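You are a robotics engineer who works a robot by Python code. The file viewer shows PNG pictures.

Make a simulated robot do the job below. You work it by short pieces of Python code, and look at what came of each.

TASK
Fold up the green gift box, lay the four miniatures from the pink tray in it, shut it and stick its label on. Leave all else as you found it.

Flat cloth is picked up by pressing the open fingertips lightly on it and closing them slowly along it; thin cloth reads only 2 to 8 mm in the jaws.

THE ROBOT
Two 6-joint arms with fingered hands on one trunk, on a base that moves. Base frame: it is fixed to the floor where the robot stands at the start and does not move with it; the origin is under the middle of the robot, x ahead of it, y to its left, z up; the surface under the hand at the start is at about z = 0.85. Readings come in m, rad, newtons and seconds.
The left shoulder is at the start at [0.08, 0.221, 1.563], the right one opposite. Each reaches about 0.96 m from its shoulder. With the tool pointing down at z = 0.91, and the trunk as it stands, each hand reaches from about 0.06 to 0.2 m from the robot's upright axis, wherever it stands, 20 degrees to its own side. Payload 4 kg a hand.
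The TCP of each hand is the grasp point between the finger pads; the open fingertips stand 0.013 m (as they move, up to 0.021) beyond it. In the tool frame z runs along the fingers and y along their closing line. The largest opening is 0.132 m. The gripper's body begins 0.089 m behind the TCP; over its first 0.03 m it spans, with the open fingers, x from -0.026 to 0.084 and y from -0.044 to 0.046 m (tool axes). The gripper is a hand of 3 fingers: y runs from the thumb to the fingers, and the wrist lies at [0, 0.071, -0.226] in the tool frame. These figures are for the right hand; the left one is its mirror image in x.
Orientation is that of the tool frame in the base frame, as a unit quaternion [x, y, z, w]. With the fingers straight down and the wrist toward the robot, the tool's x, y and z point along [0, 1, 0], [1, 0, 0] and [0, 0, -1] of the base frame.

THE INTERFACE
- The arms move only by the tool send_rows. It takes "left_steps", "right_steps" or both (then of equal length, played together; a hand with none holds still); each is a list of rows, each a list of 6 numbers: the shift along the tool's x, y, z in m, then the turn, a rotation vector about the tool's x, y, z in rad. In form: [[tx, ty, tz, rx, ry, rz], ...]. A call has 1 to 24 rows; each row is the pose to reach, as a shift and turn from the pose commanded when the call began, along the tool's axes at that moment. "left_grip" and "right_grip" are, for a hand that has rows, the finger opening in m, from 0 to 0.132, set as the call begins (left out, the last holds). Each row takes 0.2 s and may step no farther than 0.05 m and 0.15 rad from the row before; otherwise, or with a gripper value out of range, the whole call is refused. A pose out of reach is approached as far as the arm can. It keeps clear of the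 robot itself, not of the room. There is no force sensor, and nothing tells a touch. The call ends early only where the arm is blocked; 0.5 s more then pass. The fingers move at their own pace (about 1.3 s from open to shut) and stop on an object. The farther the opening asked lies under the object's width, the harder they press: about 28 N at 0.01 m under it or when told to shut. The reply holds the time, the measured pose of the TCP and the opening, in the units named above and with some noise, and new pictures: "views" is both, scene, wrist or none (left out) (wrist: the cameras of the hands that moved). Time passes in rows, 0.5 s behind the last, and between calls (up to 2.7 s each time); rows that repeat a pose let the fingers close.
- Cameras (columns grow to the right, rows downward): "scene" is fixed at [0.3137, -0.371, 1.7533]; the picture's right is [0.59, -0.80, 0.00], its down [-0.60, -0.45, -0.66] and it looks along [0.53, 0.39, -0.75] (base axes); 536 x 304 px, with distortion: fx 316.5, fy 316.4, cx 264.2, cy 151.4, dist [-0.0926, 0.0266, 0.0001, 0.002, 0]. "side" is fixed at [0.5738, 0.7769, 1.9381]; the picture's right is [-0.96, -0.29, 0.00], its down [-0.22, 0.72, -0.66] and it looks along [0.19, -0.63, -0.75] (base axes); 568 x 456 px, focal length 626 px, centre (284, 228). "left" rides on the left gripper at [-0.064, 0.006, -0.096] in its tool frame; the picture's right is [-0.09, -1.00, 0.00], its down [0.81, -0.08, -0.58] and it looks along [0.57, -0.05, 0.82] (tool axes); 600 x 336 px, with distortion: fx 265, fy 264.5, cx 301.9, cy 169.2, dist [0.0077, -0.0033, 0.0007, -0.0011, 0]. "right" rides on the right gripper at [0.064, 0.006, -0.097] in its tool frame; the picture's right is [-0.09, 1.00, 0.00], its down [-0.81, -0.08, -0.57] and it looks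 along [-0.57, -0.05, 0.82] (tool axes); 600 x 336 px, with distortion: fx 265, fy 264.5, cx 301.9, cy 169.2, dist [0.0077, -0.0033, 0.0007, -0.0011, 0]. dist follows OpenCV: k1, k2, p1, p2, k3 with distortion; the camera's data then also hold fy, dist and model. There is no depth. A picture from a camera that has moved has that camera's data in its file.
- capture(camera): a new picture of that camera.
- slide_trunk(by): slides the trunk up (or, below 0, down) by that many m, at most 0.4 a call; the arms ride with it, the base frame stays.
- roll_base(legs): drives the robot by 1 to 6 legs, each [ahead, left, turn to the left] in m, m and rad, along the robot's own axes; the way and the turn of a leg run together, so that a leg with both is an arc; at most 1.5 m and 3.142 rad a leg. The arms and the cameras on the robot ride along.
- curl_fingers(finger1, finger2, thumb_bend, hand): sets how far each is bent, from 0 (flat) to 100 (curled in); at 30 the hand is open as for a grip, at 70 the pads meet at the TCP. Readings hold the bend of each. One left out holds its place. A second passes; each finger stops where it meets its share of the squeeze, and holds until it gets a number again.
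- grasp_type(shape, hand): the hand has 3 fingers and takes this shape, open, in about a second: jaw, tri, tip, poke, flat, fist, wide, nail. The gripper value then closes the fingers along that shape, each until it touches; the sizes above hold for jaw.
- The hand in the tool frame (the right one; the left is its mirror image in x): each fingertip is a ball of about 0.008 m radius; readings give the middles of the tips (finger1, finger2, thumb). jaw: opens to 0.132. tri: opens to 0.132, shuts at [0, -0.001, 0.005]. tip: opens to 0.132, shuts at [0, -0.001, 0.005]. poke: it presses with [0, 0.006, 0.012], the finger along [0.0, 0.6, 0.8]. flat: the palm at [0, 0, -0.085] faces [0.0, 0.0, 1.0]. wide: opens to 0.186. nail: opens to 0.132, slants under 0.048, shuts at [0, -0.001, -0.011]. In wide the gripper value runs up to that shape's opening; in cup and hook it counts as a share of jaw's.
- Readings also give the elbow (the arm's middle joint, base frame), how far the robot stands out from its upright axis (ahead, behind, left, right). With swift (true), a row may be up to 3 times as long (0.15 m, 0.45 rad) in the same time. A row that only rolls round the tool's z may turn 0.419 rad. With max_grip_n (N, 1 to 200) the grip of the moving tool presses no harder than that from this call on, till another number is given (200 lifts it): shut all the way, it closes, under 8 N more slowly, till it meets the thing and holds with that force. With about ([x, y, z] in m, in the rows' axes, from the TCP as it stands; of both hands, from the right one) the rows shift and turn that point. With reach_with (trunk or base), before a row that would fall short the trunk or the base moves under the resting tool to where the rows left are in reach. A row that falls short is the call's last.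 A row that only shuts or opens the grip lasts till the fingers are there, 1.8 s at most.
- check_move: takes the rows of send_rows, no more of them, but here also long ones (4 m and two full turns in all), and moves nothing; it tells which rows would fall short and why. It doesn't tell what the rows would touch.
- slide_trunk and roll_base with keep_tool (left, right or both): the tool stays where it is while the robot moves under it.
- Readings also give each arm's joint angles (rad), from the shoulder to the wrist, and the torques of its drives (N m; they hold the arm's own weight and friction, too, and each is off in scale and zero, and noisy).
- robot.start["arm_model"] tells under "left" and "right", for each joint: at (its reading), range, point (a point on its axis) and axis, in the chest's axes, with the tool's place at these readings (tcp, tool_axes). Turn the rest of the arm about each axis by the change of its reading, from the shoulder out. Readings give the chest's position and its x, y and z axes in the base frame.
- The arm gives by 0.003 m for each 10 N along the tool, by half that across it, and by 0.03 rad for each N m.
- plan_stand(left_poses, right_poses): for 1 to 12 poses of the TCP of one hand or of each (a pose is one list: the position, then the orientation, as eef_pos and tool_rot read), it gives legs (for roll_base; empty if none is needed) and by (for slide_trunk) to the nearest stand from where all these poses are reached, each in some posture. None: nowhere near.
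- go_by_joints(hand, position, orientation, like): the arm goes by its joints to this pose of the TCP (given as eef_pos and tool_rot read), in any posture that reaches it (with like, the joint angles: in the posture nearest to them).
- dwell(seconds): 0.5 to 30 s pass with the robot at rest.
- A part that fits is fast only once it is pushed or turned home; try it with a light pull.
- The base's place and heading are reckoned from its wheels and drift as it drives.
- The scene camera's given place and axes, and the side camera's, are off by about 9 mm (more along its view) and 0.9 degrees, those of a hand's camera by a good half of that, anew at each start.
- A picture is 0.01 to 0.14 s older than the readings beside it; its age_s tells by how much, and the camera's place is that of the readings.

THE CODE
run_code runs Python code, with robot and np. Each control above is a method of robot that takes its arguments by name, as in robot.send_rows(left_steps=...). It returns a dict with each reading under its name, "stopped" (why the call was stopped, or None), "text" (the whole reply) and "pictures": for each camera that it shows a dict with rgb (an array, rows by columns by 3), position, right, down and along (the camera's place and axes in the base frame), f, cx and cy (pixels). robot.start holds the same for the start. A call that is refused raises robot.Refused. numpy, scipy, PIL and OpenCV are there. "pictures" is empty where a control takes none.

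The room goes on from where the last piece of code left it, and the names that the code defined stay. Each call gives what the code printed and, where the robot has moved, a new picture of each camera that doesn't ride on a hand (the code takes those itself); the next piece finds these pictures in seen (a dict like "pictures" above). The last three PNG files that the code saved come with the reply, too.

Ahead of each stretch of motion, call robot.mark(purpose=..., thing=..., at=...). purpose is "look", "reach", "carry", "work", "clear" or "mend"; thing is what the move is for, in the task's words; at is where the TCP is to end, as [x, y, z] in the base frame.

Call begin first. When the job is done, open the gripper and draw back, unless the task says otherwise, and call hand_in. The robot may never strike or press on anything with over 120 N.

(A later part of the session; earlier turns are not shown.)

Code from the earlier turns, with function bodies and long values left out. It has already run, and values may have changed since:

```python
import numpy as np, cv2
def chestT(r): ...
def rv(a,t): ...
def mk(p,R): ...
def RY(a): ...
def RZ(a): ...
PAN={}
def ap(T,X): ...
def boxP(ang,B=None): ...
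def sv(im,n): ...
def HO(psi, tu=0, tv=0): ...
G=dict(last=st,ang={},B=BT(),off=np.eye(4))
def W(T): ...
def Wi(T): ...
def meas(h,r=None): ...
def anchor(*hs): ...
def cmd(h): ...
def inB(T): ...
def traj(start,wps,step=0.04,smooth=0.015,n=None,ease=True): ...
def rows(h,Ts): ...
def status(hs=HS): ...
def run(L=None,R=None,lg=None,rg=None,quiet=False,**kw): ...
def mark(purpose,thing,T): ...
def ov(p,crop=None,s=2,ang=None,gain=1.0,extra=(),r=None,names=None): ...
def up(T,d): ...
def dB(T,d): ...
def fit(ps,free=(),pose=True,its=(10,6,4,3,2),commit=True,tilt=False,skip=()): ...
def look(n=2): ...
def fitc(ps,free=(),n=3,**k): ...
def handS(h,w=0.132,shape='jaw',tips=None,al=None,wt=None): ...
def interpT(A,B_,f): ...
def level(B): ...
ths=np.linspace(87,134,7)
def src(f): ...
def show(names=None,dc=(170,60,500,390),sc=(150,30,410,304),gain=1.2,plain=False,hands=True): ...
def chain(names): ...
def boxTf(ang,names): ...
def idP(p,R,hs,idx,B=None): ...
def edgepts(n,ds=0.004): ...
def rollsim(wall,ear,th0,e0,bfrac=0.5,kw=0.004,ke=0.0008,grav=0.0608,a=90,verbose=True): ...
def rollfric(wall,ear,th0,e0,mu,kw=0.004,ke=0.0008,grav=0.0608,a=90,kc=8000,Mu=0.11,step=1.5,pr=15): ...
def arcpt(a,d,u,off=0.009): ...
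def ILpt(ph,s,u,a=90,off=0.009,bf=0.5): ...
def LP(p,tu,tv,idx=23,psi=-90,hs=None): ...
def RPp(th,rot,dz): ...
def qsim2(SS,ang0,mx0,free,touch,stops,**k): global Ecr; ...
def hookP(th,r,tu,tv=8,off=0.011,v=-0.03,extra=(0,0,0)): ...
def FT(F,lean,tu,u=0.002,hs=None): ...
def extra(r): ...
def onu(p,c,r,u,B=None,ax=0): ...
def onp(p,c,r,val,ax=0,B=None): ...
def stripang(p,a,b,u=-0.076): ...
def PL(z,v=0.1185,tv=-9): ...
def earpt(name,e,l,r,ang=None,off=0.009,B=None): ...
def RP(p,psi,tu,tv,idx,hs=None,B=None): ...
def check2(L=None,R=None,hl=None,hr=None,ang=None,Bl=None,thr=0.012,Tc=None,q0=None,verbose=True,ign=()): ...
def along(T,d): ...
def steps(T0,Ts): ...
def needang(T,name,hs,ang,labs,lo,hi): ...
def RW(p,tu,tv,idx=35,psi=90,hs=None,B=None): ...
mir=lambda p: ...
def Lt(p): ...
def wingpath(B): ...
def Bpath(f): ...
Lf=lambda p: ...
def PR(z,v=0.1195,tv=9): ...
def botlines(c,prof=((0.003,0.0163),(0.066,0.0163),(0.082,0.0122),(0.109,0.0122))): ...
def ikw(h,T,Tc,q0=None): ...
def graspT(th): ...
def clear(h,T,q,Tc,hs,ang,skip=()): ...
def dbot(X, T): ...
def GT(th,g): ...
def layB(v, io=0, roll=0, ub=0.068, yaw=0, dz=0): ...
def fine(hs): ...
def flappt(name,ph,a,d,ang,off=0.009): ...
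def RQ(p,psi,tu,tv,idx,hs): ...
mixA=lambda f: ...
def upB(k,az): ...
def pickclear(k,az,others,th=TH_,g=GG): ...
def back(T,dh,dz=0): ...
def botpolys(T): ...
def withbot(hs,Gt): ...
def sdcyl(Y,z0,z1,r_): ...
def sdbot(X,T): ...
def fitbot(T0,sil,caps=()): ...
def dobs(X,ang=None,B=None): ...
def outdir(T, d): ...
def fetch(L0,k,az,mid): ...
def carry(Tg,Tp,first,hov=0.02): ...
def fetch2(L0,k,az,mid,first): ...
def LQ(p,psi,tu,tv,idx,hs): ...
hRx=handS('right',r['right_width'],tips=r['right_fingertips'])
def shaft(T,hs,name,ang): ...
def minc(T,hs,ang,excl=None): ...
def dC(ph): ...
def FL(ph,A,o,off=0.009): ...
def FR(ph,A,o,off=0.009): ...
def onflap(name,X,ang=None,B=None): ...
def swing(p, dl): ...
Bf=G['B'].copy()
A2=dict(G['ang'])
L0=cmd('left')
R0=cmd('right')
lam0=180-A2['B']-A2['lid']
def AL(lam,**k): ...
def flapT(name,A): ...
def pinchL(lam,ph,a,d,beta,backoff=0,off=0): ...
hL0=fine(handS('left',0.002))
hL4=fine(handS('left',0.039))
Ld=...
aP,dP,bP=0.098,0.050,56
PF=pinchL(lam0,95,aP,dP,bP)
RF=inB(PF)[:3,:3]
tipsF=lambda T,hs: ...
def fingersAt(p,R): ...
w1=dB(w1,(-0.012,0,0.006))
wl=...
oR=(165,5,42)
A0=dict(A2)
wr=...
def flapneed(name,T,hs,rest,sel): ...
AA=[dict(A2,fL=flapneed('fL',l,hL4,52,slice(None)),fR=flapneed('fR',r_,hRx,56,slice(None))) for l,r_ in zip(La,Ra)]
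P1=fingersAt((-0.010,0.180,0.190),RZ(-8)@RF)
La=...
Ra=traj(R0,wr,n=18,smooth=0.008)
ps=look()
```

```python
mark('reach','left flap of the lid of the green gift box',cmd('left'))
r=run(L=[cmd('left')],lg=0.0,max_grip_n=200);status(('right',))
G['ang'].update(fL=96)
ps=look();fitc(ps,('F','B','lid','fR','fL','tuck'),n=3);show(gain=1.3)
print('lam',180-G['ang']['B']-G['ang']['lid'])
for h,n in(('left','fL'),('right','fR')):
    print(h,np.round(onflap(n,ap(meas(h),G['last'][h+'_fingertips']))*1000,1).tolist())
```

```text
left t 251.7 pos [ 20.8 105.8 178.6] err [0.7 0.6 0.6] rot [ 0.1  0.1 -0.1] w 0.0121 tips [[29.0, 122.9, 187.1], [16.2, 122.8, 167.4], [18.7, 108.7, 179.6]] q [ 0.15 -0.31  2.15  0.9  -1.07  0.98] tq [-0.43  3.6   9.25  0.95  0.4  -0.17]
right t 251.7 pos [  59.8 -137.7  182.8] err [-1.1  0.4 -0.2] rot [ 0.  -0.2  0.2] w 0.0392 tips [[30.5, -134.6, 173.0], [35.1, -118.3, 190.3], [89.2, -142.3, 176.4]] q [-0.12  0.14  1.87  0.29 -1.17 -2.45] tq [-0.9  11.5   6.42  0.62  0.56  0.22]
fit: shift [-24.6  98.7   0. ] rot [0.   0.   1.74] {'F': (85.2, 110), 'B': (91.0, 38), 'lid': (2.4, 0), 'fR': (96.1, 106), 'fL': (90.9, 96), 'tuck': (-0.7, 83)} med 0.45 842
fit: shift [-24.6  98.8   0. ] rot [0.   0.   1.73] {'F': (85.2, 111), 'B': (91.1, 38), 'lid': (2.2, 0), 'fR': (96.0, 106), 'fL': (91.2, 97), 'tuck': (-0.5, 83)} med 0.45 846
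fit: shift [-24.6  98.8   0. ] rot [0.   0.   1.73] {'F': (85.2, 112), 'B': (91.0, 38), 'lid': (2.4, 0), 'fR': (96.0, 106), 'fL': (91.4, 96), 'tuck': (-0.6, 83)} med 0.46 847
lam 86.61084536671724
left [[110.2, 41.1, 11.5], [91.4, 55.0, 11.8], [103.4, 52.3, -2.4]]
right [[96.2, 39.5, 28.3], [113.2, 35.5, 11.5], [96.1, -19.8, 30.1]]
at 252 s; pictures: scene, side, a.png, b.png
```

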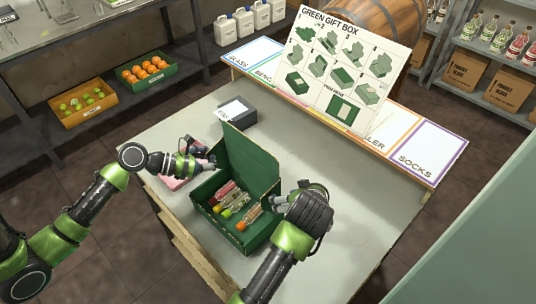

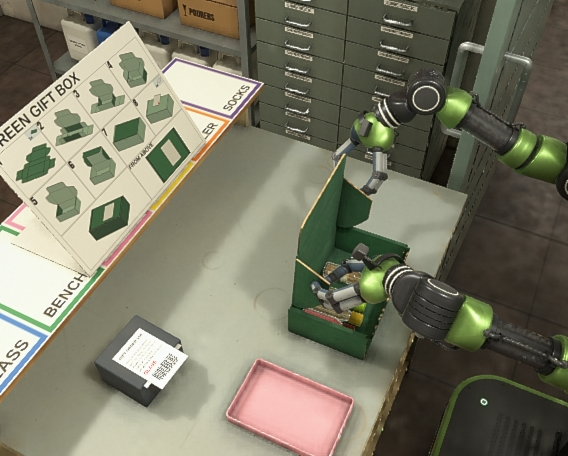

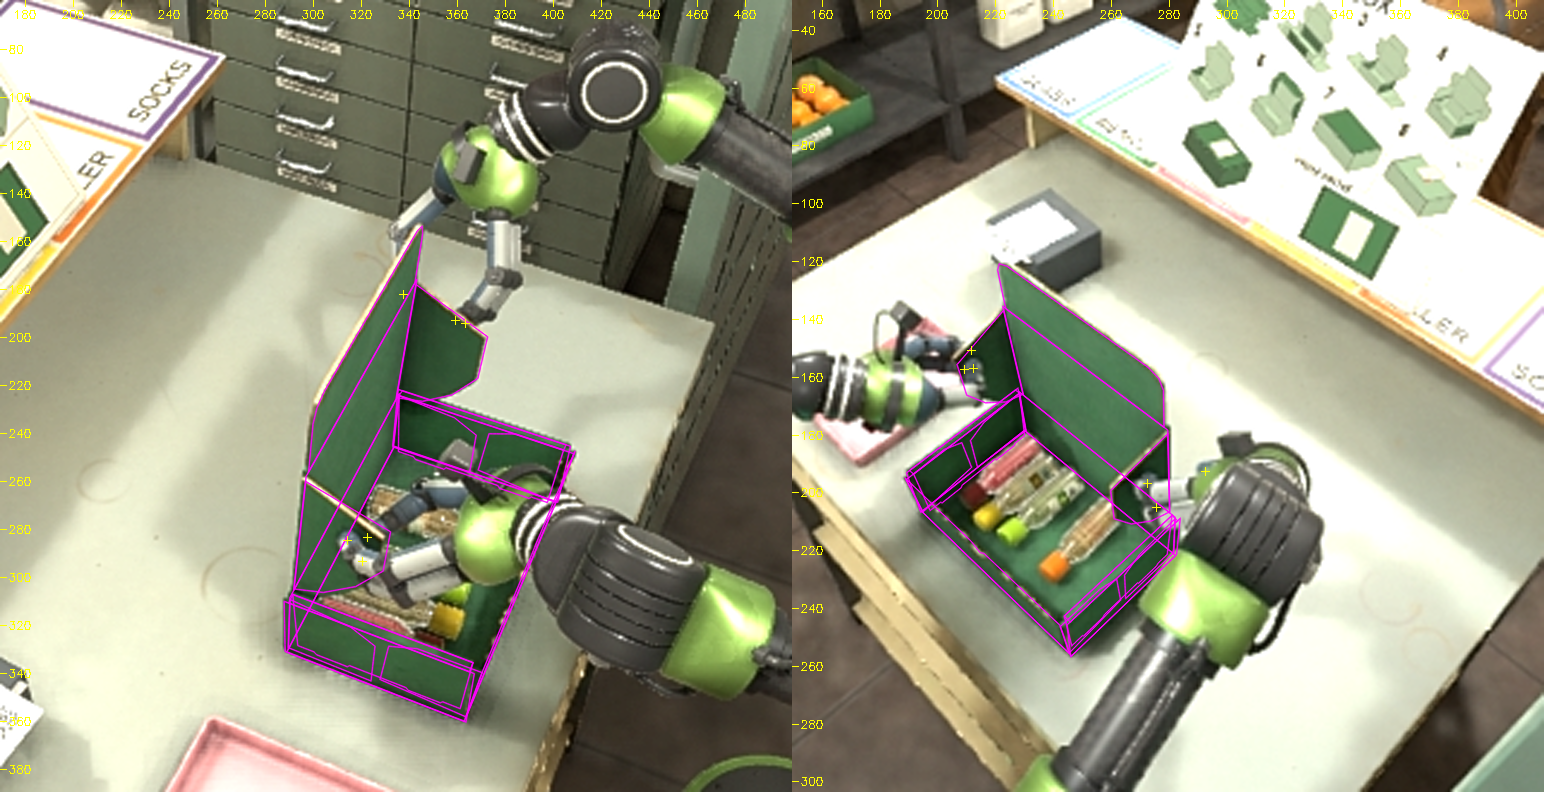

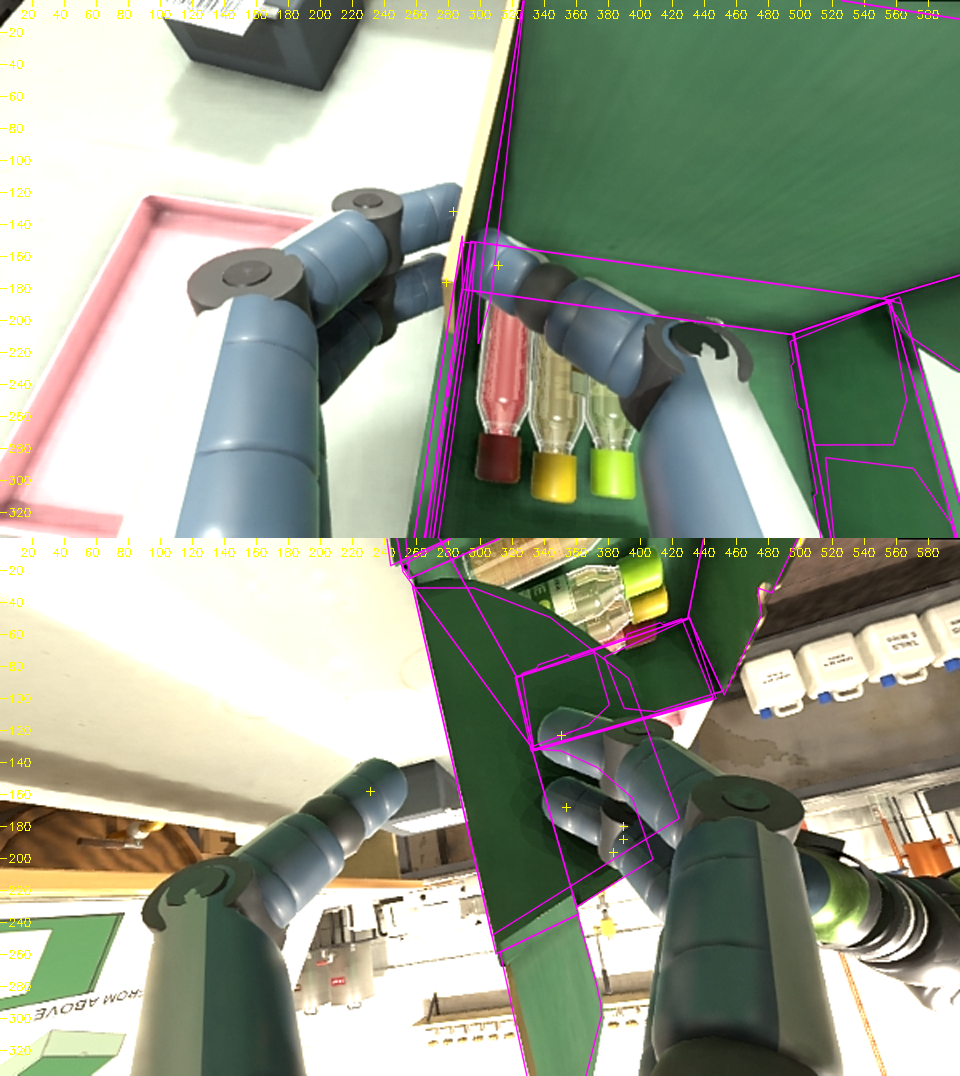

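```python
print(r['text'][:1500])
print(np.round(np.array(G['last']['left_fingertips'])*1000,1))
for c in('left','right','side','scene'):
    a_=dict(G['ang']);G['ang']['fL']=87
    print(c,end=' ');fit([G['ps'][c]],('lid','fR','fL','tuck'),commit=False);G['ang']=a_
sv(np.hstack([ov(G['ps']['left'],(220,0,400,300),3.4,names=[],gain=1.2),ov(G['ps']['left'],(220,0,400,300),3.4,ang=dict(G['ang'],fL=87),gain=1.2)]),'a.png')
```

```text
time: 251.7
left_eef_pos: [0.7079, 0.1179, 1.0278]
left_tool_rot: [0.029, 0.873, -0.017, 0.486]
left_width: 0.0121
left_shape: wide
left_bend: [66.0, 65.0, 78.0]
left_fingertips: [[-0.0121, 0.0165, 0.0034], [0.0113, 0.0173, 0.0029], [0.0002, 0.003, -0.0022]]
left_joint angles: [0.152, -0.309, 0.0, 2.147, 0.897, -1.068, 0.984]
left_joint torques: [-0.43, 3.6, -0.8, 9.25, 0.95, 0.4, -0.17]
left_elbow: [0.1783, 0.2001, 1.0955]
right_eef_pos: [0.714, -0.1286, 1.032]
right_tool_rot: [-0.499, 0.788, 0.239, 0.27]
right_width: 0.0392
right_shape: jaw
right_bend: [58.0, 57.0, 58.0]
right_fingertips: [[0.0121, 0.0279, 0.0064], [-0.012, 0.0296, 0.0049], [-0.0003, -0.03, 0.0046]]
right_joint angles: [-0.122, 0.14, 0.0, 1.868, 0.293, -1.169, -2.452]
right_joint torques: [-0.9, 11.5, -0.01, 6.42, 0.62, 0.56, 0.22]
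right_elbow: [0.2807, -0.2347, 1.097]
left joints allow a turn about the tool's z of: [4.712, -1.047]
trunk travel left (down, up): [-0.715, 0.125]
robot x, y, heading: [0.1432, -0.0053, -0.144]
stands out: [0.648, 0.29, 0.327, 0.3]
chest position: [0.1474, -0.0055, 1.4633]
chest axes: [[0.9886, -0.1506, -0.0019], [0.1506, 0.9886, -0.0002], [0.0019, -0.0001, 1.0]]
[[-12.1  16.5   3.4]
 [ 11.3  17.3   2.9]
 [  0.2   3.   -2.2]]
left fit: shift [-21.6 100.6   0. ] rot [0.   0.   0.76] {'lid': (3.3, 0), 'fR': (129.0, 15), 'fL': (93.6, 24), 'tuck': (-0.6, 0)} med 0.33 118
right fit: shift [-25.5  98.4   0. ] rot [0.   0.   1.54] {'lid': (2.3, 0), 'fR': (89.7, 32), 'fL': (85.9, 4), 'tuck': (-0.2, 7)} med 0.23 135
side fit: shift [-24.4  97.9   0. ] rot [0.   0.   1.33] {'lid': (1.9, 0), 'fR': (100.6, 43), 'fL': (80.9, 35), 'tuck': (1.5, 38)} med 0.29 314
scene fit: shift [-24.6  97.9   0. ] rot [0.   0.   1.69] {'lid': (1.7, 0), 'fR': (94.8, 29), 'fL': (87.4, 35), 'tuck': (0.5, 38)} med 0.29 310
at 252 s; pictures: a.png
```

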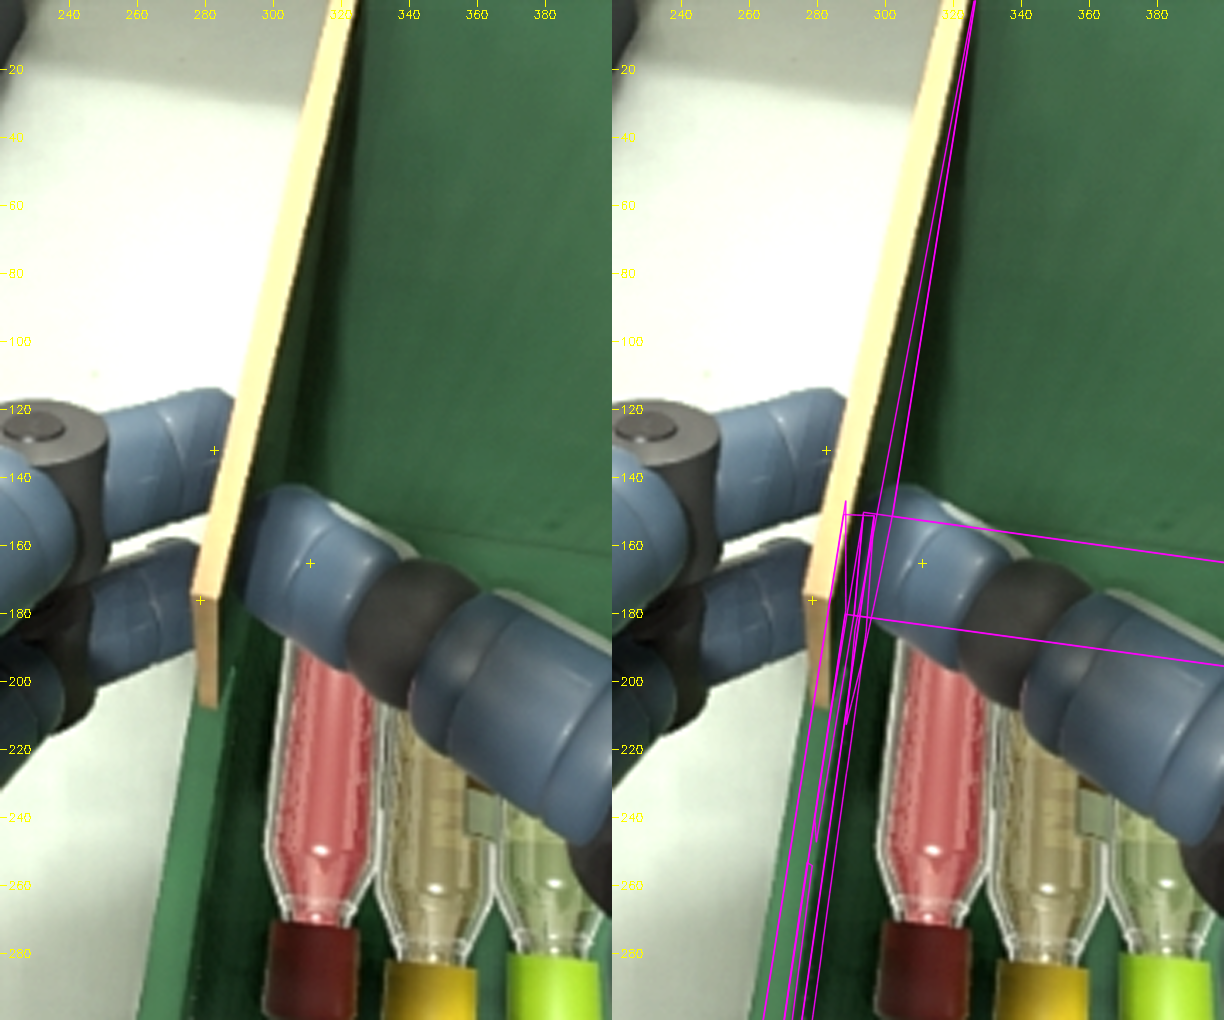

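```python
Bf=G['B'].copy();Bi=np.linalg.inv(Bf);G['ang']['fL']=85.5;A3=dict(G['ang']);A2=dict(A3);L0=cmd('left');R0=cmd('right')
lam0=180-A3['B']-A3['lid'];HG=np.array([0.0772,0,0.0795])
hLp=fine(handS('left',0.006,tips=G['last']['left_fingertips']))
pc=np.array([0,0.010,0.001])          # middle of the pinch in the tool frame
Tf0=flapT('fL',A3);ah=Tf0[:3,0];c0=ap(Tf0,[0.157,0.1115,0])
def turnin(dph):
    T=inB(L0);p=ap(T,pc);Rr=rv(ah,np.radians(dph));p2=c0+Rr@(p-c0)
    z=T[:3,2];R=rv(z,np.radians(dph)*(z@ah))@T[:3,:3]
    return mk(p2-R@pc,R)
print(np.round(ap(turnin(0),pc)*1000,1),np.round(ap(turnin(10),pc)*1000,1))
def swingT(T,dl): R=RY(-dl);return mk(HG-R@HG,R)@T
pR=ap(inB(R0),hRx[0][23,:3])+[0,0.0005,0];eR=inB(R0)[:3,:3]@HO(*oR).T;oRe=(166,12,37)
def LS(lam,dph=10): return up(Bf@swingT(turnin(dph),lam0-lam),-0.0007*min(1,(lam0-lam)/10))
def RS(lam): f=(lam0-lam)/(lam0-47);return idP(swing(pR,lam0-lam),eR@HO(*(np.array(oR)+f*(np.array(oRe)-oR))),hRx,23,Bf)
sq=[(lam0,3.5),(lam0-1,7.5),(lam0-4,10),(lam0-9,10),(lam0-14,10),(68,10)]
L1=[LS(*s) for s in sq];R1=[RS(s[0]) for s in sq]
l2=[65,60.5,56,51.5,48.3,47];L2=[LS(l) for l in l2];R2=[RS(l) for l in l2]
print(steps(L0,L1+L2),steps(R0,R1+R2))
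check2(L1+L2,R1+R2,hl=hLp,hr=hRx,ang=[AL(l,fL=85.5+d,fR=96) for l,d in sq]+[AL(l,fL=95.5,fR=96) for l in l2],thr=0.02)
for th in(60,90,100,107):
    X=ap(L2[-1],hLp[0][:,:3]);print(th,round((dobs(X,AL(47,fL=95,fR=97,tuck=th),Bf)['tuck']-hLp[0][:,3]).min()*1000),end='; ')
cm=robot.check_move(left_steps=rows('left',L1+L2),right_steps=rows('right',R1+R2));print(cm['text'][:400])
```

```text
[ 20.6 114.3 177.4] [ 20.9 105.5 177.4]
(np.float64(0.0102), 0.087) (np.float64(0.0101), 0.019)
n 12 jointmargin {'left': (0.44, 2, 0), 'right': (0.55, 5, 0)} maxdq {'left': 0.23, 'right': 0.03} qend {'left': [0.15, -0.4, 1.54, 2.16, -0.98, -0.67], 'right': [-0.21, -0.1, 2.0, 0.1, -0.96, -2.38]}
   l f2-fL -4@2 ; l f1-fL -3@2 ; l th-fL -1@11 ; r f2-fR 2@4 ; l f2-F 6@11 ; l f2-SL 6@11 ; l f2-TL 7@11 ; l f2-eFL 9@11 ; l f2-IL 9@11 ; LR - 161@3,th,f2
60 32; 90 12; 100 2; 107 -2; every row is in reach
left fingertips at the last pose, as now bent (base frame): [[0.66, 0.133, 0.98], [0.662, 0.132, 0.956], [0.654, 0.119, 0.969]]
right fingertips at the last pose, as now bent (base frame): [[0.627, -0.114, 0.973], [0.634, -0.098, 0.988], [0.682, -0.133, 0.982]]
at 252 s; pictures: scene, side
```

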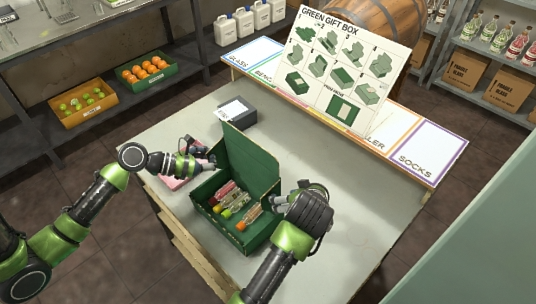

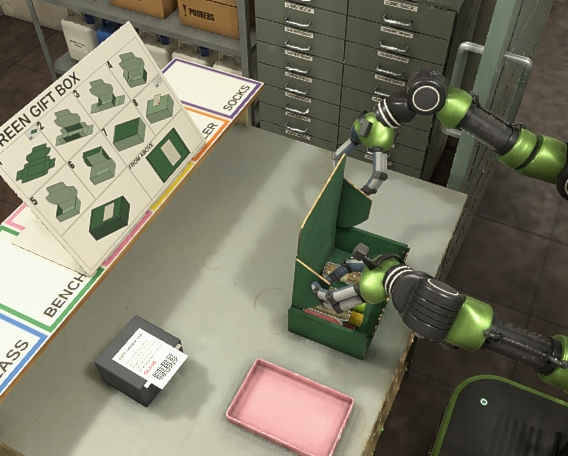

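```python
mark('work','lid of the green gift box',L2[-1])
r=run(L1,R1)
G['ang']=AL(68,fL=96,fR=96)
ps=look();fitc(ps,('F','B','lid','fR','fL','tuck'),n=3,tilt=True);show(gain=1.3)
print('lam',180-G['ang']['B']-G['ang']['lid'],G['last']['left_bend'])
for h,n in(('left','fL'),('right','fR')):
    print(h,np.round(onflap(n,ap(meas(h),G['last'][h+'_fingertips']))*1000,1).tolist())
```

```text
left t 253.7 pos [ -8.1  95.5 158.4] err [-0.6 -0.   3.3] rot [ 0.2 -0.3  0.2] w 0.0101 tips [[-3.7, 113.6, 167.4], [-9.2, 111.3, 144.8], [-9.3, 98.3, 158.3]] q [ 0.14 -0.47  1.97  1.51 -0.75  0.24] tq [-0.31 -1.26  7.15  0.51 -0.79  0.08]
right t 253.7 pos [  26.  -139.3  167.4] err [-0.3  0.4  1.1] rot [ 0.  -0.2  0.1] w 0.0386 tips [[-2.7, -135.5, 156.1], [3.1, -119.0, 172.6], [55.3, -145.2, 162.6]] q [-0.16  0.02  1.97  0.21 -1.1  -2.42] tq [-0.37  8.85  6.59  0.53  0.61  0.19]
fit: shift [-25.9  98.1   0.4] rot [0.14 0.82 1.88] {'F': (85.0, 117), 'B': (90.2, 26), 'lid': (21.5, 0), 'fR': (97.6, 105), 'fL': (94.6, 99), 'tuck': (-0.7, 78)} med 0.36 745
fit: shift [-26.   98.1   0.4] rot [0.13 0.87 1.88] {'F': (85.0, 117), 'B': (90.3, 27), 'lid': (21.5, 0), 'fR': (97.5, 105), 'fL': (94.7, 98), 'tuck': (-0.6, 78)} med 0.37 744
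fit: shift [-25.9  98.1   0.4] rot [0.15 0.83 1.88] {'F': (85.0, 116), 'B': (90.2, 26), 'lid': (21.5, 0), 'fR': (97.6, 105), 'fL': (94.6, 99), 'tuck': (-0.6, 78)} med 0.37 743
lam 68.28619281401504 [66.0, 65.0, 76.0]
left [[111.5, 44.1, 6.8], [92.3, 57.5, 5.4], [105.0, 53.8, -7.8]]
right [[101.5, 44.6, 29.0], [114.8, 35.6, 11.2], [86.9, -12.7, 31.4]]
at 254 s; pictures: scene, side, a.png, b.png
```

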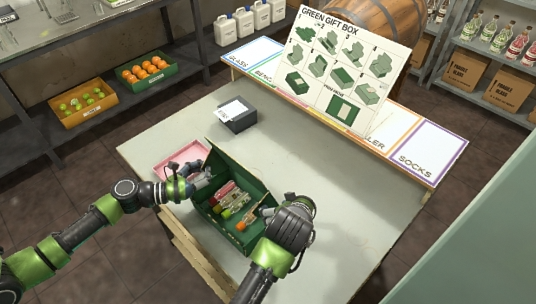

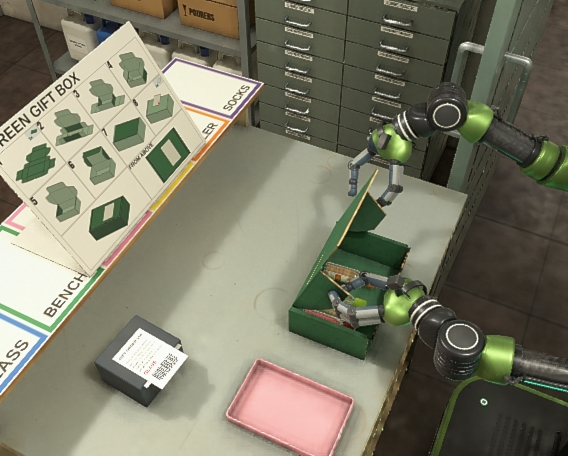

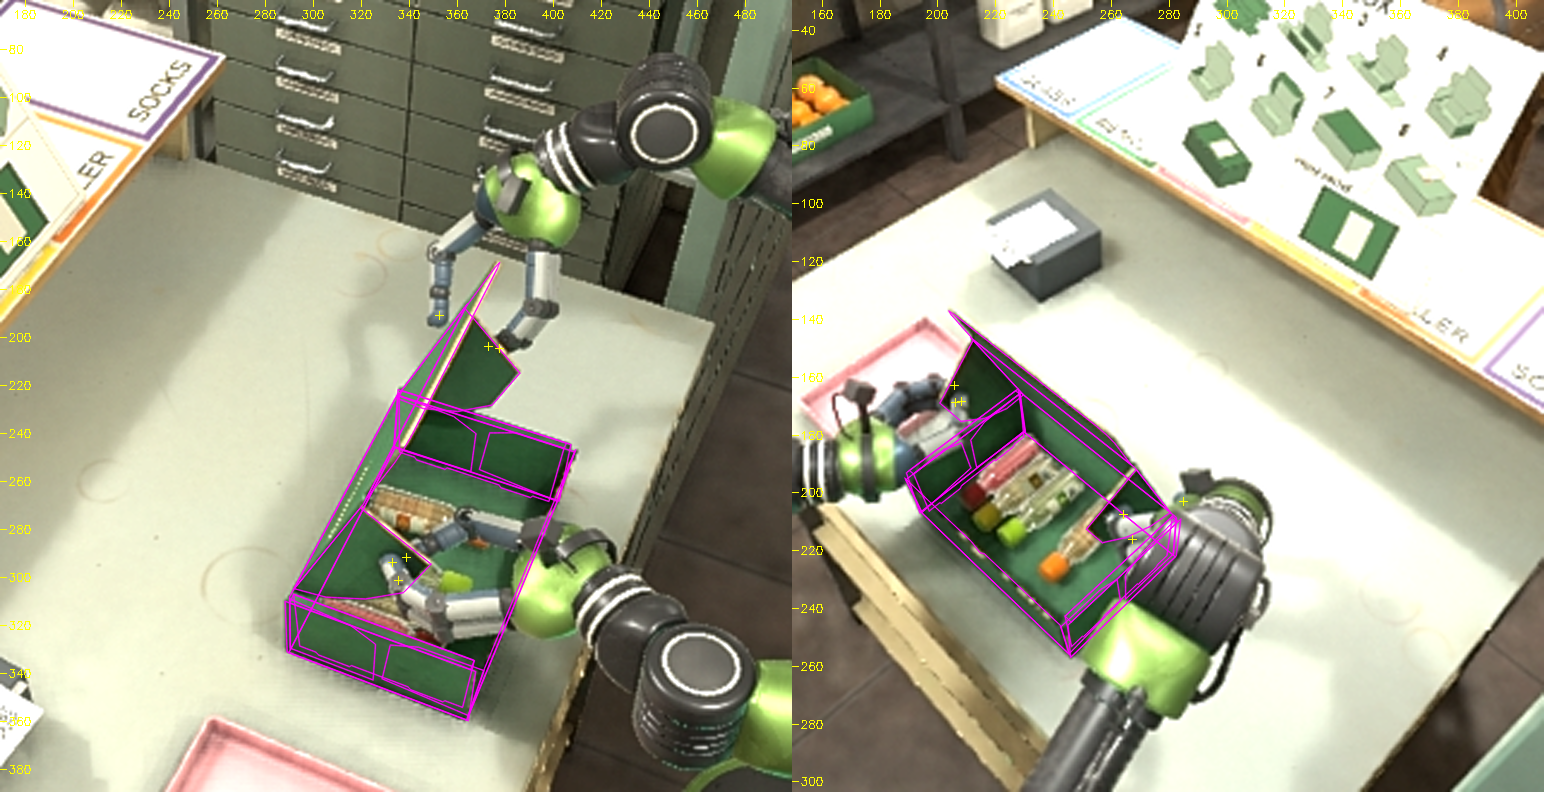

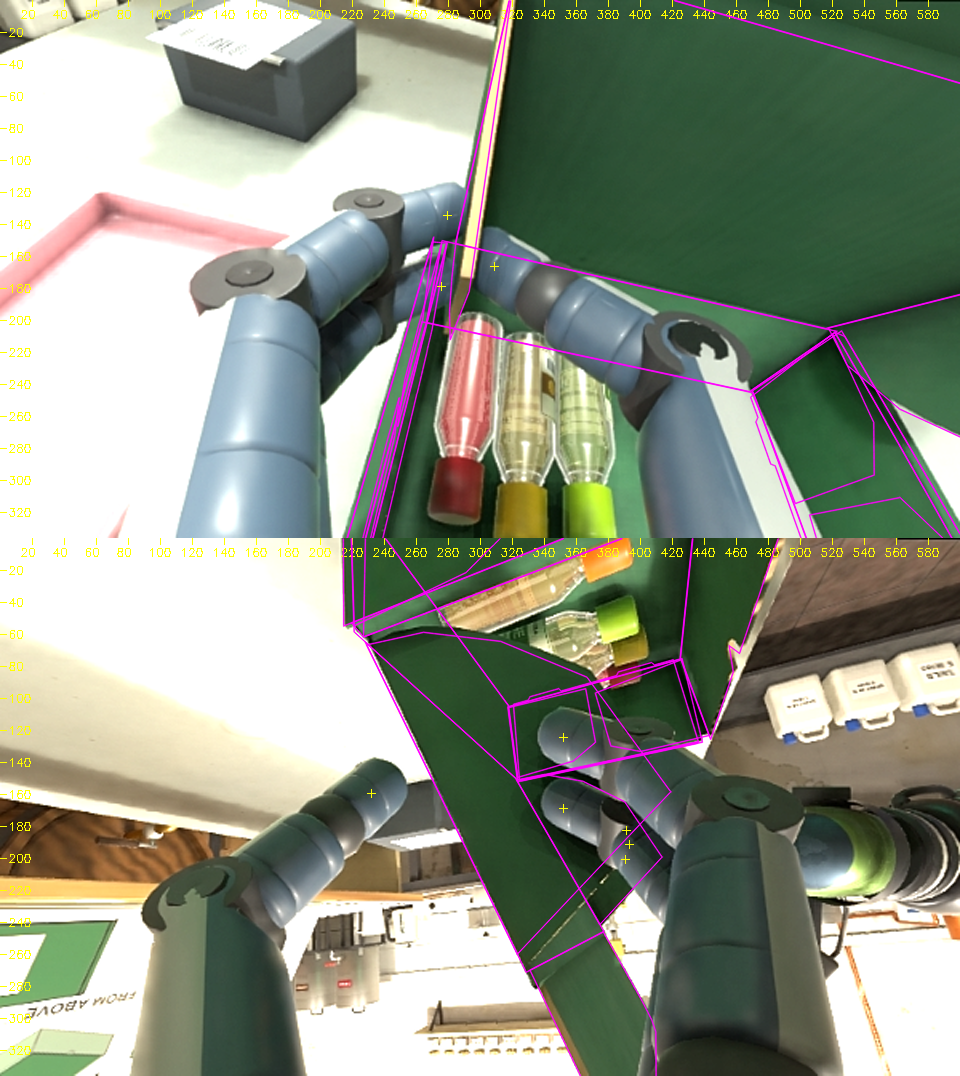

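```python
l2=[65,60.5,56,51.5,48.5,47.3];L2=[dB(LS(l),(0,-0.0002*i,0)) for i,l in enumerate(l2)];R2=[RS(l) for l in l2]
r=run(L2,R2)
G['B']=level(G['B']);G['ang']=AL(48.5,fL=96,fR=96)
ps=look();fitc(ps,('F','B','lid','fR','fL','tuck'),n=3);fit(ps,('lid',),tilt=True,commit=False);show(gain=1.3)
print('lam',180-G['ang']['B']-G['ang']['lid'],G['last']['left_bend'])
for h,n in(('left','fL'),('right','fR')):
    print(h,np.round(onflap(n,ap(meas(h),G['last'][h+'_fingertips']))*1000,1).tolist())
```

```text
left t 255.5 pos [-30.8  98.4 120.7] err [-1.   1.9  2.6] rot [ 0.1 -0.2  0.1] w 0.01 tips [[-29.9, 116.5, 130.7], [-26.5, 114.1, 107.7], [-31.8, 101.2, 120.1]] q [ 0.16 -0.4   1.55  2.16 -1.   -0.68] tq [-0.64 -0.37  6.4  -0.09 -0.64  0.2 ]
right t 255.5 pos [  -3.2 -140.2  138.2] err [-0.2 -0.6  1.6] rot [-0.2  0.1 -0. ] w 0.0391 tips [[-30.9, -136.0, 124.8], [-25.5, -118.8, 140.8], [26.2, -147.5, 135.6]] q [-0.22 -0.11  2.01  0.09 -0.97 -2.37] tq [-1.02  7.64  6.52  0.45  0.75  0.3 ]
fit: shift [-24.6  99.1   0. ] rot [0.   0.   1.89] {'F': (84.9, 113), 'B': (90.6, 5), 'lid': (40.9, 68), 'fR': (92.7, 79), 'fL': (94.5, 84), 'tuck': (-0.0, 76)} med 0.35 639
fit: shift [-24.7  99.    0. ] rot [0.   0.   1.87] {'F': (84.9, 113), 'B': (90.6, 5), 'lid': (41.0, 68), 'fR': (92.8, 79), 'fL': (94.5, 84), 'tuck': (-0.1, 76)} med 0.35 639
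fit: shift [-24.8  99.    0. ] rot [0.   0.   1.85] {'F': (85.0, 113), 'B': (90.4, 4), 'lid': (41.1, 68), 'fR': (92.9, 80), 'fL': (94.6, 84), 'tuck': (-0.1, 76)} med 0.33 639
fit: shift [-25.4  99.3   1.4] rot [0.09 0.59 1.89] {'lid': (41.9, 70)} med 0.27 636
lam 48.44281683963752 [66.0, 65.0, 76.0]
left [[110.2, 45.0, 7.4], [90.9, 58.1, 6.0], [103.7, 54.7, -7.2]]
right [[105.9, 49.2, 28.2], [114.1, 35.3, 10.4], [75.4, -0.8, 37.2]]
at 255 s; pictures: scene, side, a.png, b.png
```

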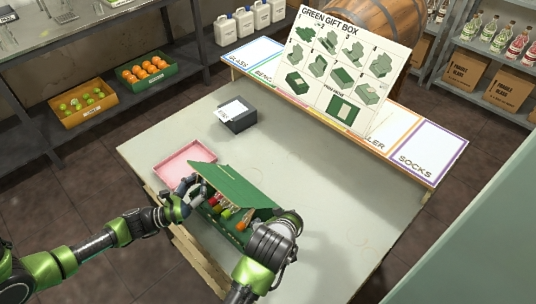

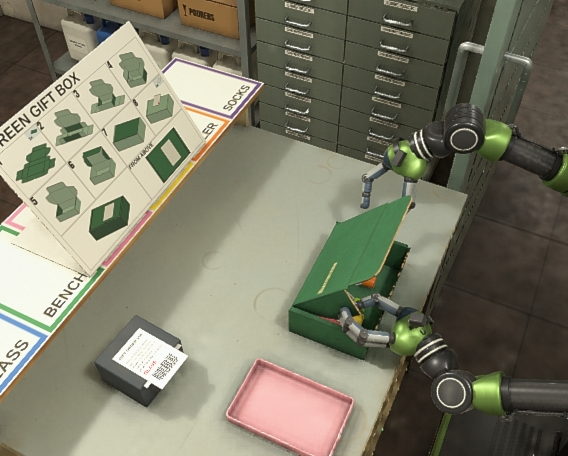

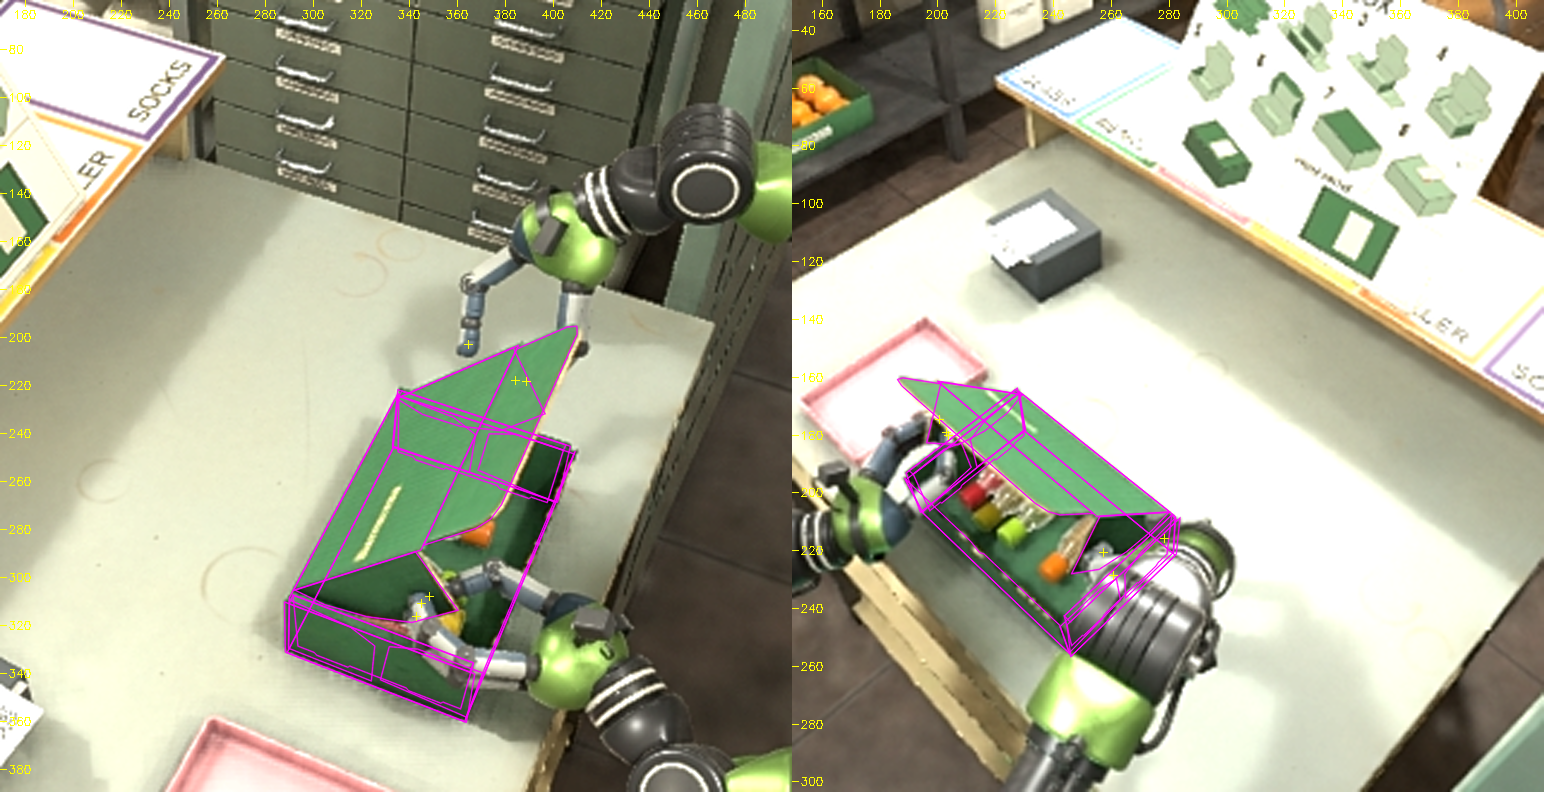

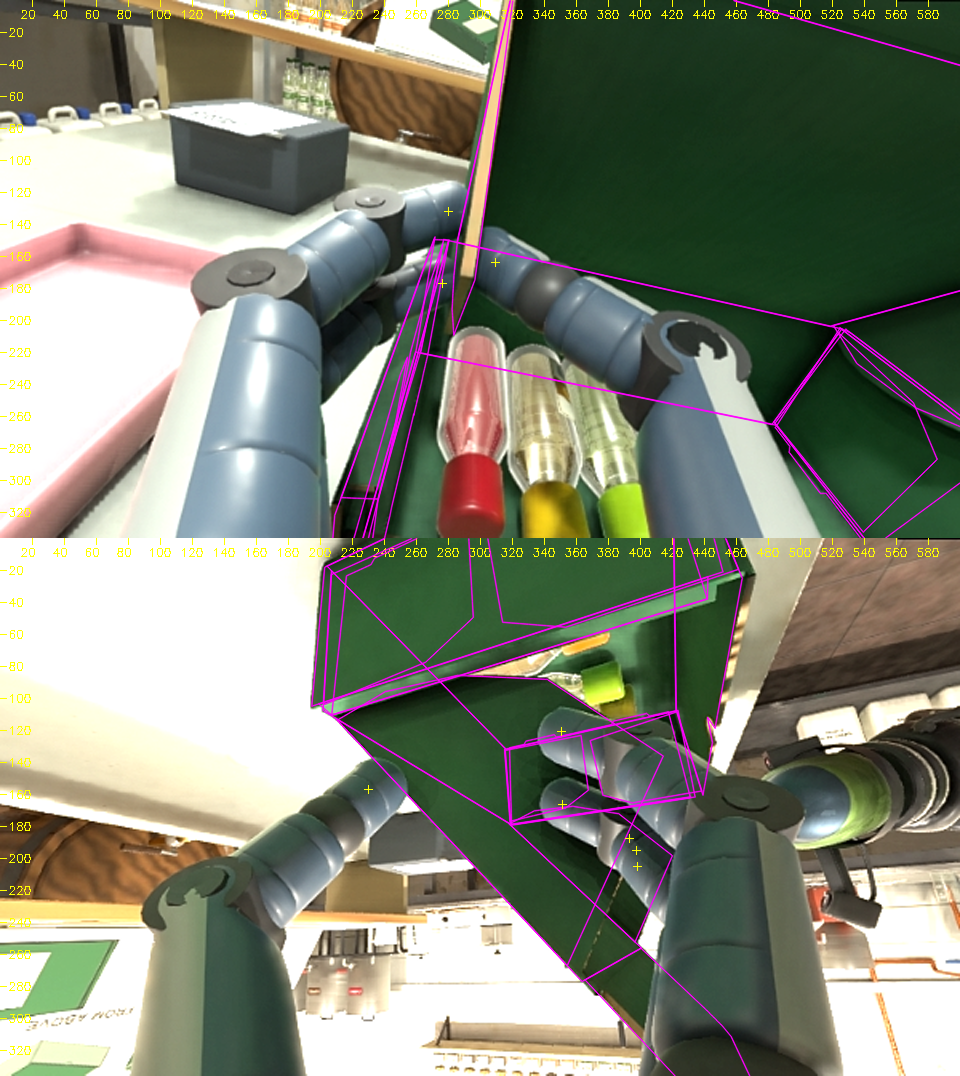

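```python
P=G['ps']
a=ov(P['right'],(180,20,420,150),5,names=[],gain=1.8);b=ov(P['right'],(180,20,420,150),5,names=['fR','TR'],gain=1.8);sv(np.vstack([a,b]),'a.png')
a=ov(P['left'],(470,170,600,336),5,names=[],gain=3.5);b=ov(P['side'],(280,275,380,358),10,names=[],gain=1.8);h=min(a.shape[0],b.shape[0]);sv(np.hstack([a[:h],b[:h]]),'b.png')
print(np.round(boxP(G['ang'],np.eye(4))['fR']*1000))
```

```text
[[  77. -112.   81.]
 [  51. -110.   73.]
 [  16. -109.   75.]
 [ -21. -108.   88.]
 [ -56. -108.  127.]
 [ -19. -112.  189.]]
at 255 s; pictures: a.png, b.png
```

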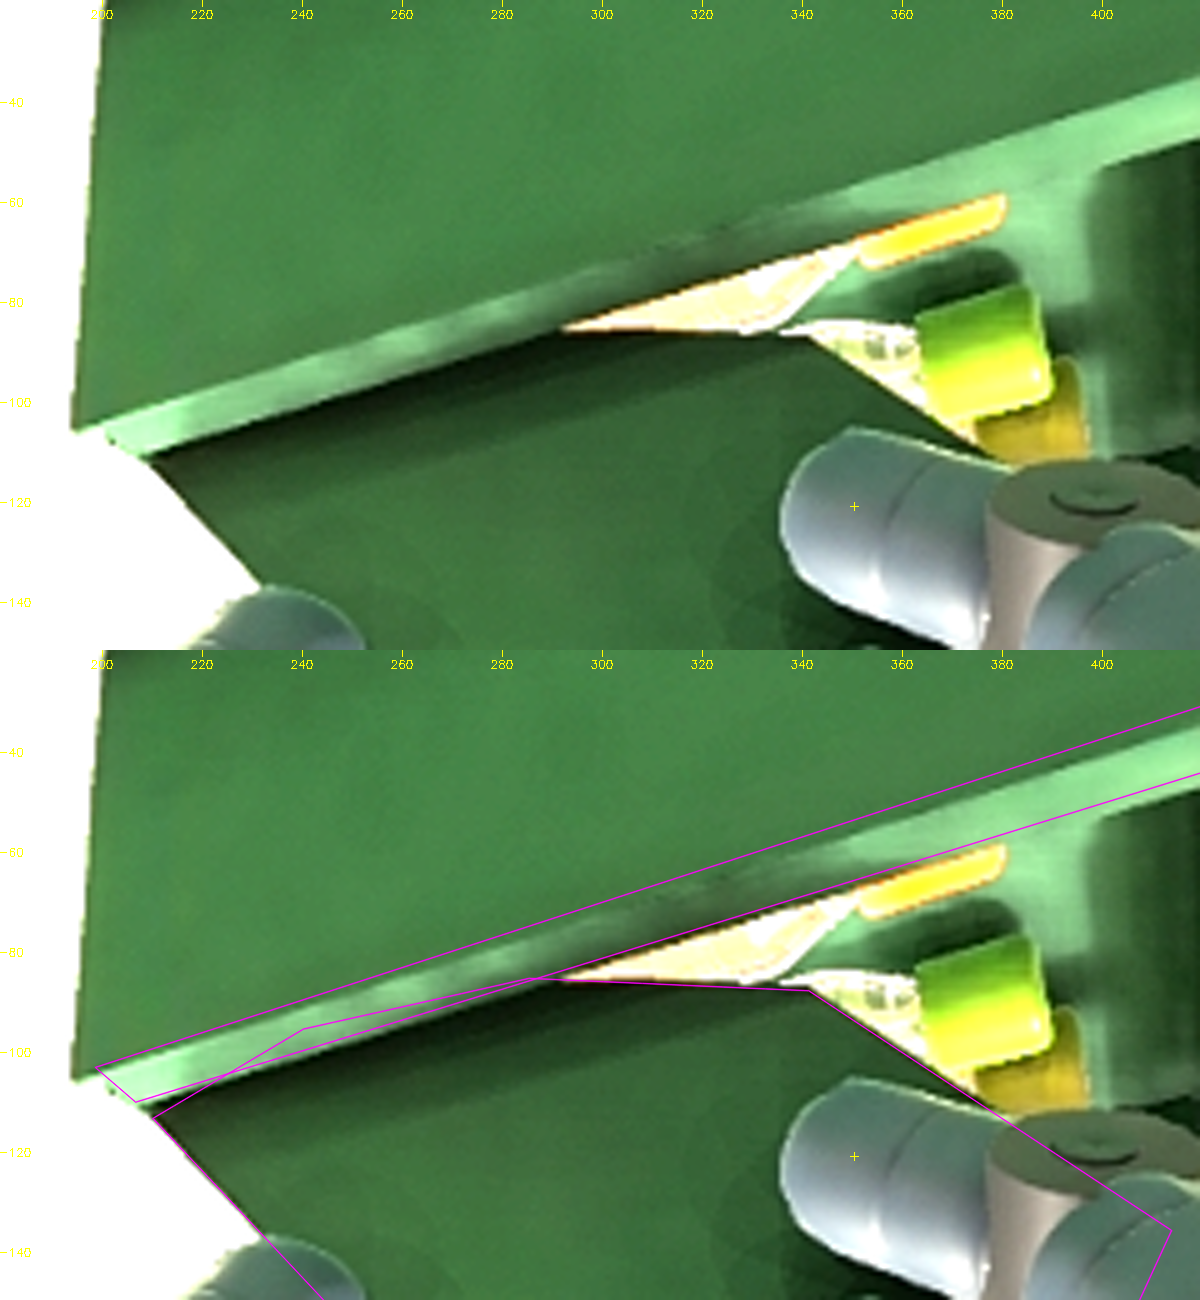

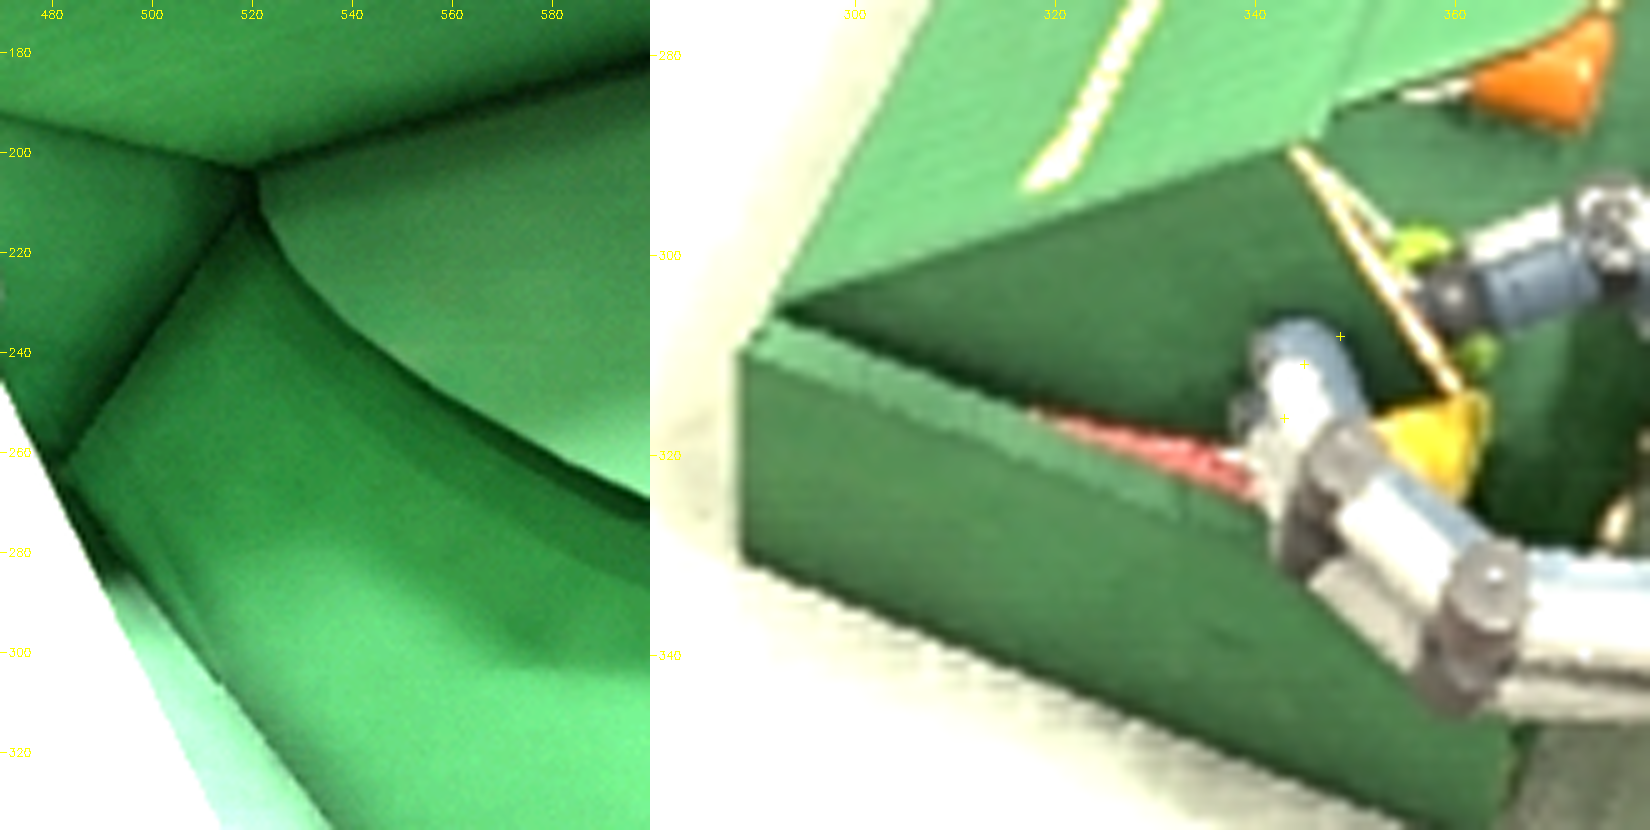

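```python
Bf=G['B'].copy();Bi=np.linalg.inv(Bf);A2=dict(G['ang'],fR=89);lamH=180-A2['B']-A2['lid'];anchor('right');R0=cmd('right');L0=cmd('left');Lm=meas('left')
hLp=fine(handS('left',0.006,tips=G['last']['left_fingertips']))
wT=0.047;hRt=fine(handS('right',wT));print(np.round(hRt[0][[11,23,35],:3]*1000,1),lamH)
vT=0.008;psT=176
def tuckpt(lam,th,s,off=0.009,v=vT): return ap(boxTf(AL(lam,tuck=th),chain(['tuck']))['tuck'],[0.309+s,v,-off])
def lidc(lam,X): x=ap(np.linalg.inv(boxTf(AL(lam),chain(['lid']))['lid']),X);return np.array([x[0]-0.157,x[1],-x[2]])
def RT(lam,th,s,tu,off=0.009): return RQ(tuckpt(lam,th,s,off),psT,tu,0,[11,23],hRt)
from scipy.optimize import brentq
def tuOn(lam,th,s,gap=0): return brentq(lambda tu:lidc(lam,ap(inB(RT(lam,th,s,tu)),hRt[0][35,:3]))[2]-0.009-gap,-30,70)
for th,s in((90,0.050),(97,0.049),(107,0.048)):
    tu=tuOn(lamH,th,s);print(th,round(tu,1),np.round(lidc(lamH,ap(inB(RT(lamH,th,s,tu)),hRt[0][35,:3]))*1000))
for th in(90,95,97,100,107):
    X=ap(Lm,hLp[0][:,:3]);print(th,round((dobs(X,AL(lamH,tuck=th),Bf)['tuck']-hLp[0][:,3]).min()*1000),end='; ')
ths=[0,6,16,28,40,52,64,76,86,93,96]
tuE=tuOn(lamH,96,0.0485,0.001);tus=[-6+(tuE+6)*t/96 for t in ths]
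ss=[0.0485+0.008*np.radians((96-t)-(tuE-tu)) for t,tu in zip(ths,tus)];print(np.round(ss,4),np.round(tus))
Rf=[RT(lamH,t,s,tu) for t,s,tu in zip(ths,ss,tus)]
wr=[dB(R0,(0.0,-0.016,0.016)),RQ((-0.036,-0.150,0.215),169,4,26,[11,23],hRt),RQ((-0.040,-0.100,0.262),173,-3,12,[11,23],hRt),dB(RT(lamH,0,ss[0],-6,0.024),(0,-0.02,0.004)),RT(lamH,0,ss[0],-6,0.013)]
Rg=traj(R0,wr,n=11,smooth=0.012)
print(steps(R0,Rg+Rf))
check2([Lm],Rg,hl=hLp,hr=hRt,ang=AL(lamH),thr=0.015,ign=[('l',k) for k in PAN])
check2([Lm],Rf,hl=hLp,hr=hRt,ang=[AL(lamH,tuck=t) for t in ths],thr=0.015,ign=[('l',k) for k in PAN])
```

```text
[[ 12.   30.8   5. ]
 [-12.   30.8   5. ]
 [  0.  -32.5   4. ]] 48.44281683963752
Traceback (most recent call last):
  File "code228", line 12, in <module>
    tu=tuOn(lamH,th,s);print(th,round(tu,1),np.round(lidc(lamH,ap(inB(RT(lamH,th,s,tu)),hRt[0][35,:3]))*1000))
  File "code228", line 10, in tuOn
    def tuOn(lam,th,s,gap=0): return brentq(lambda tu:lidc(lam,ap(inB(RT(lam,th,s,tu)),hRt[0][35,:3]))[2]-0.009-gap,-30,70)
                                     ~~~~~~^^^^^^^^^^^^^^^^^^^^^^^^^^^^^^^^^^^^^^^^^^^^^^^^^^^^^^^^^^^^^^^^^^^^^^^^^^^^^^^^
ValueError: f(a) and f(b) must have different signs
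at 255 s; pictures: none, as the robot has not moved
```

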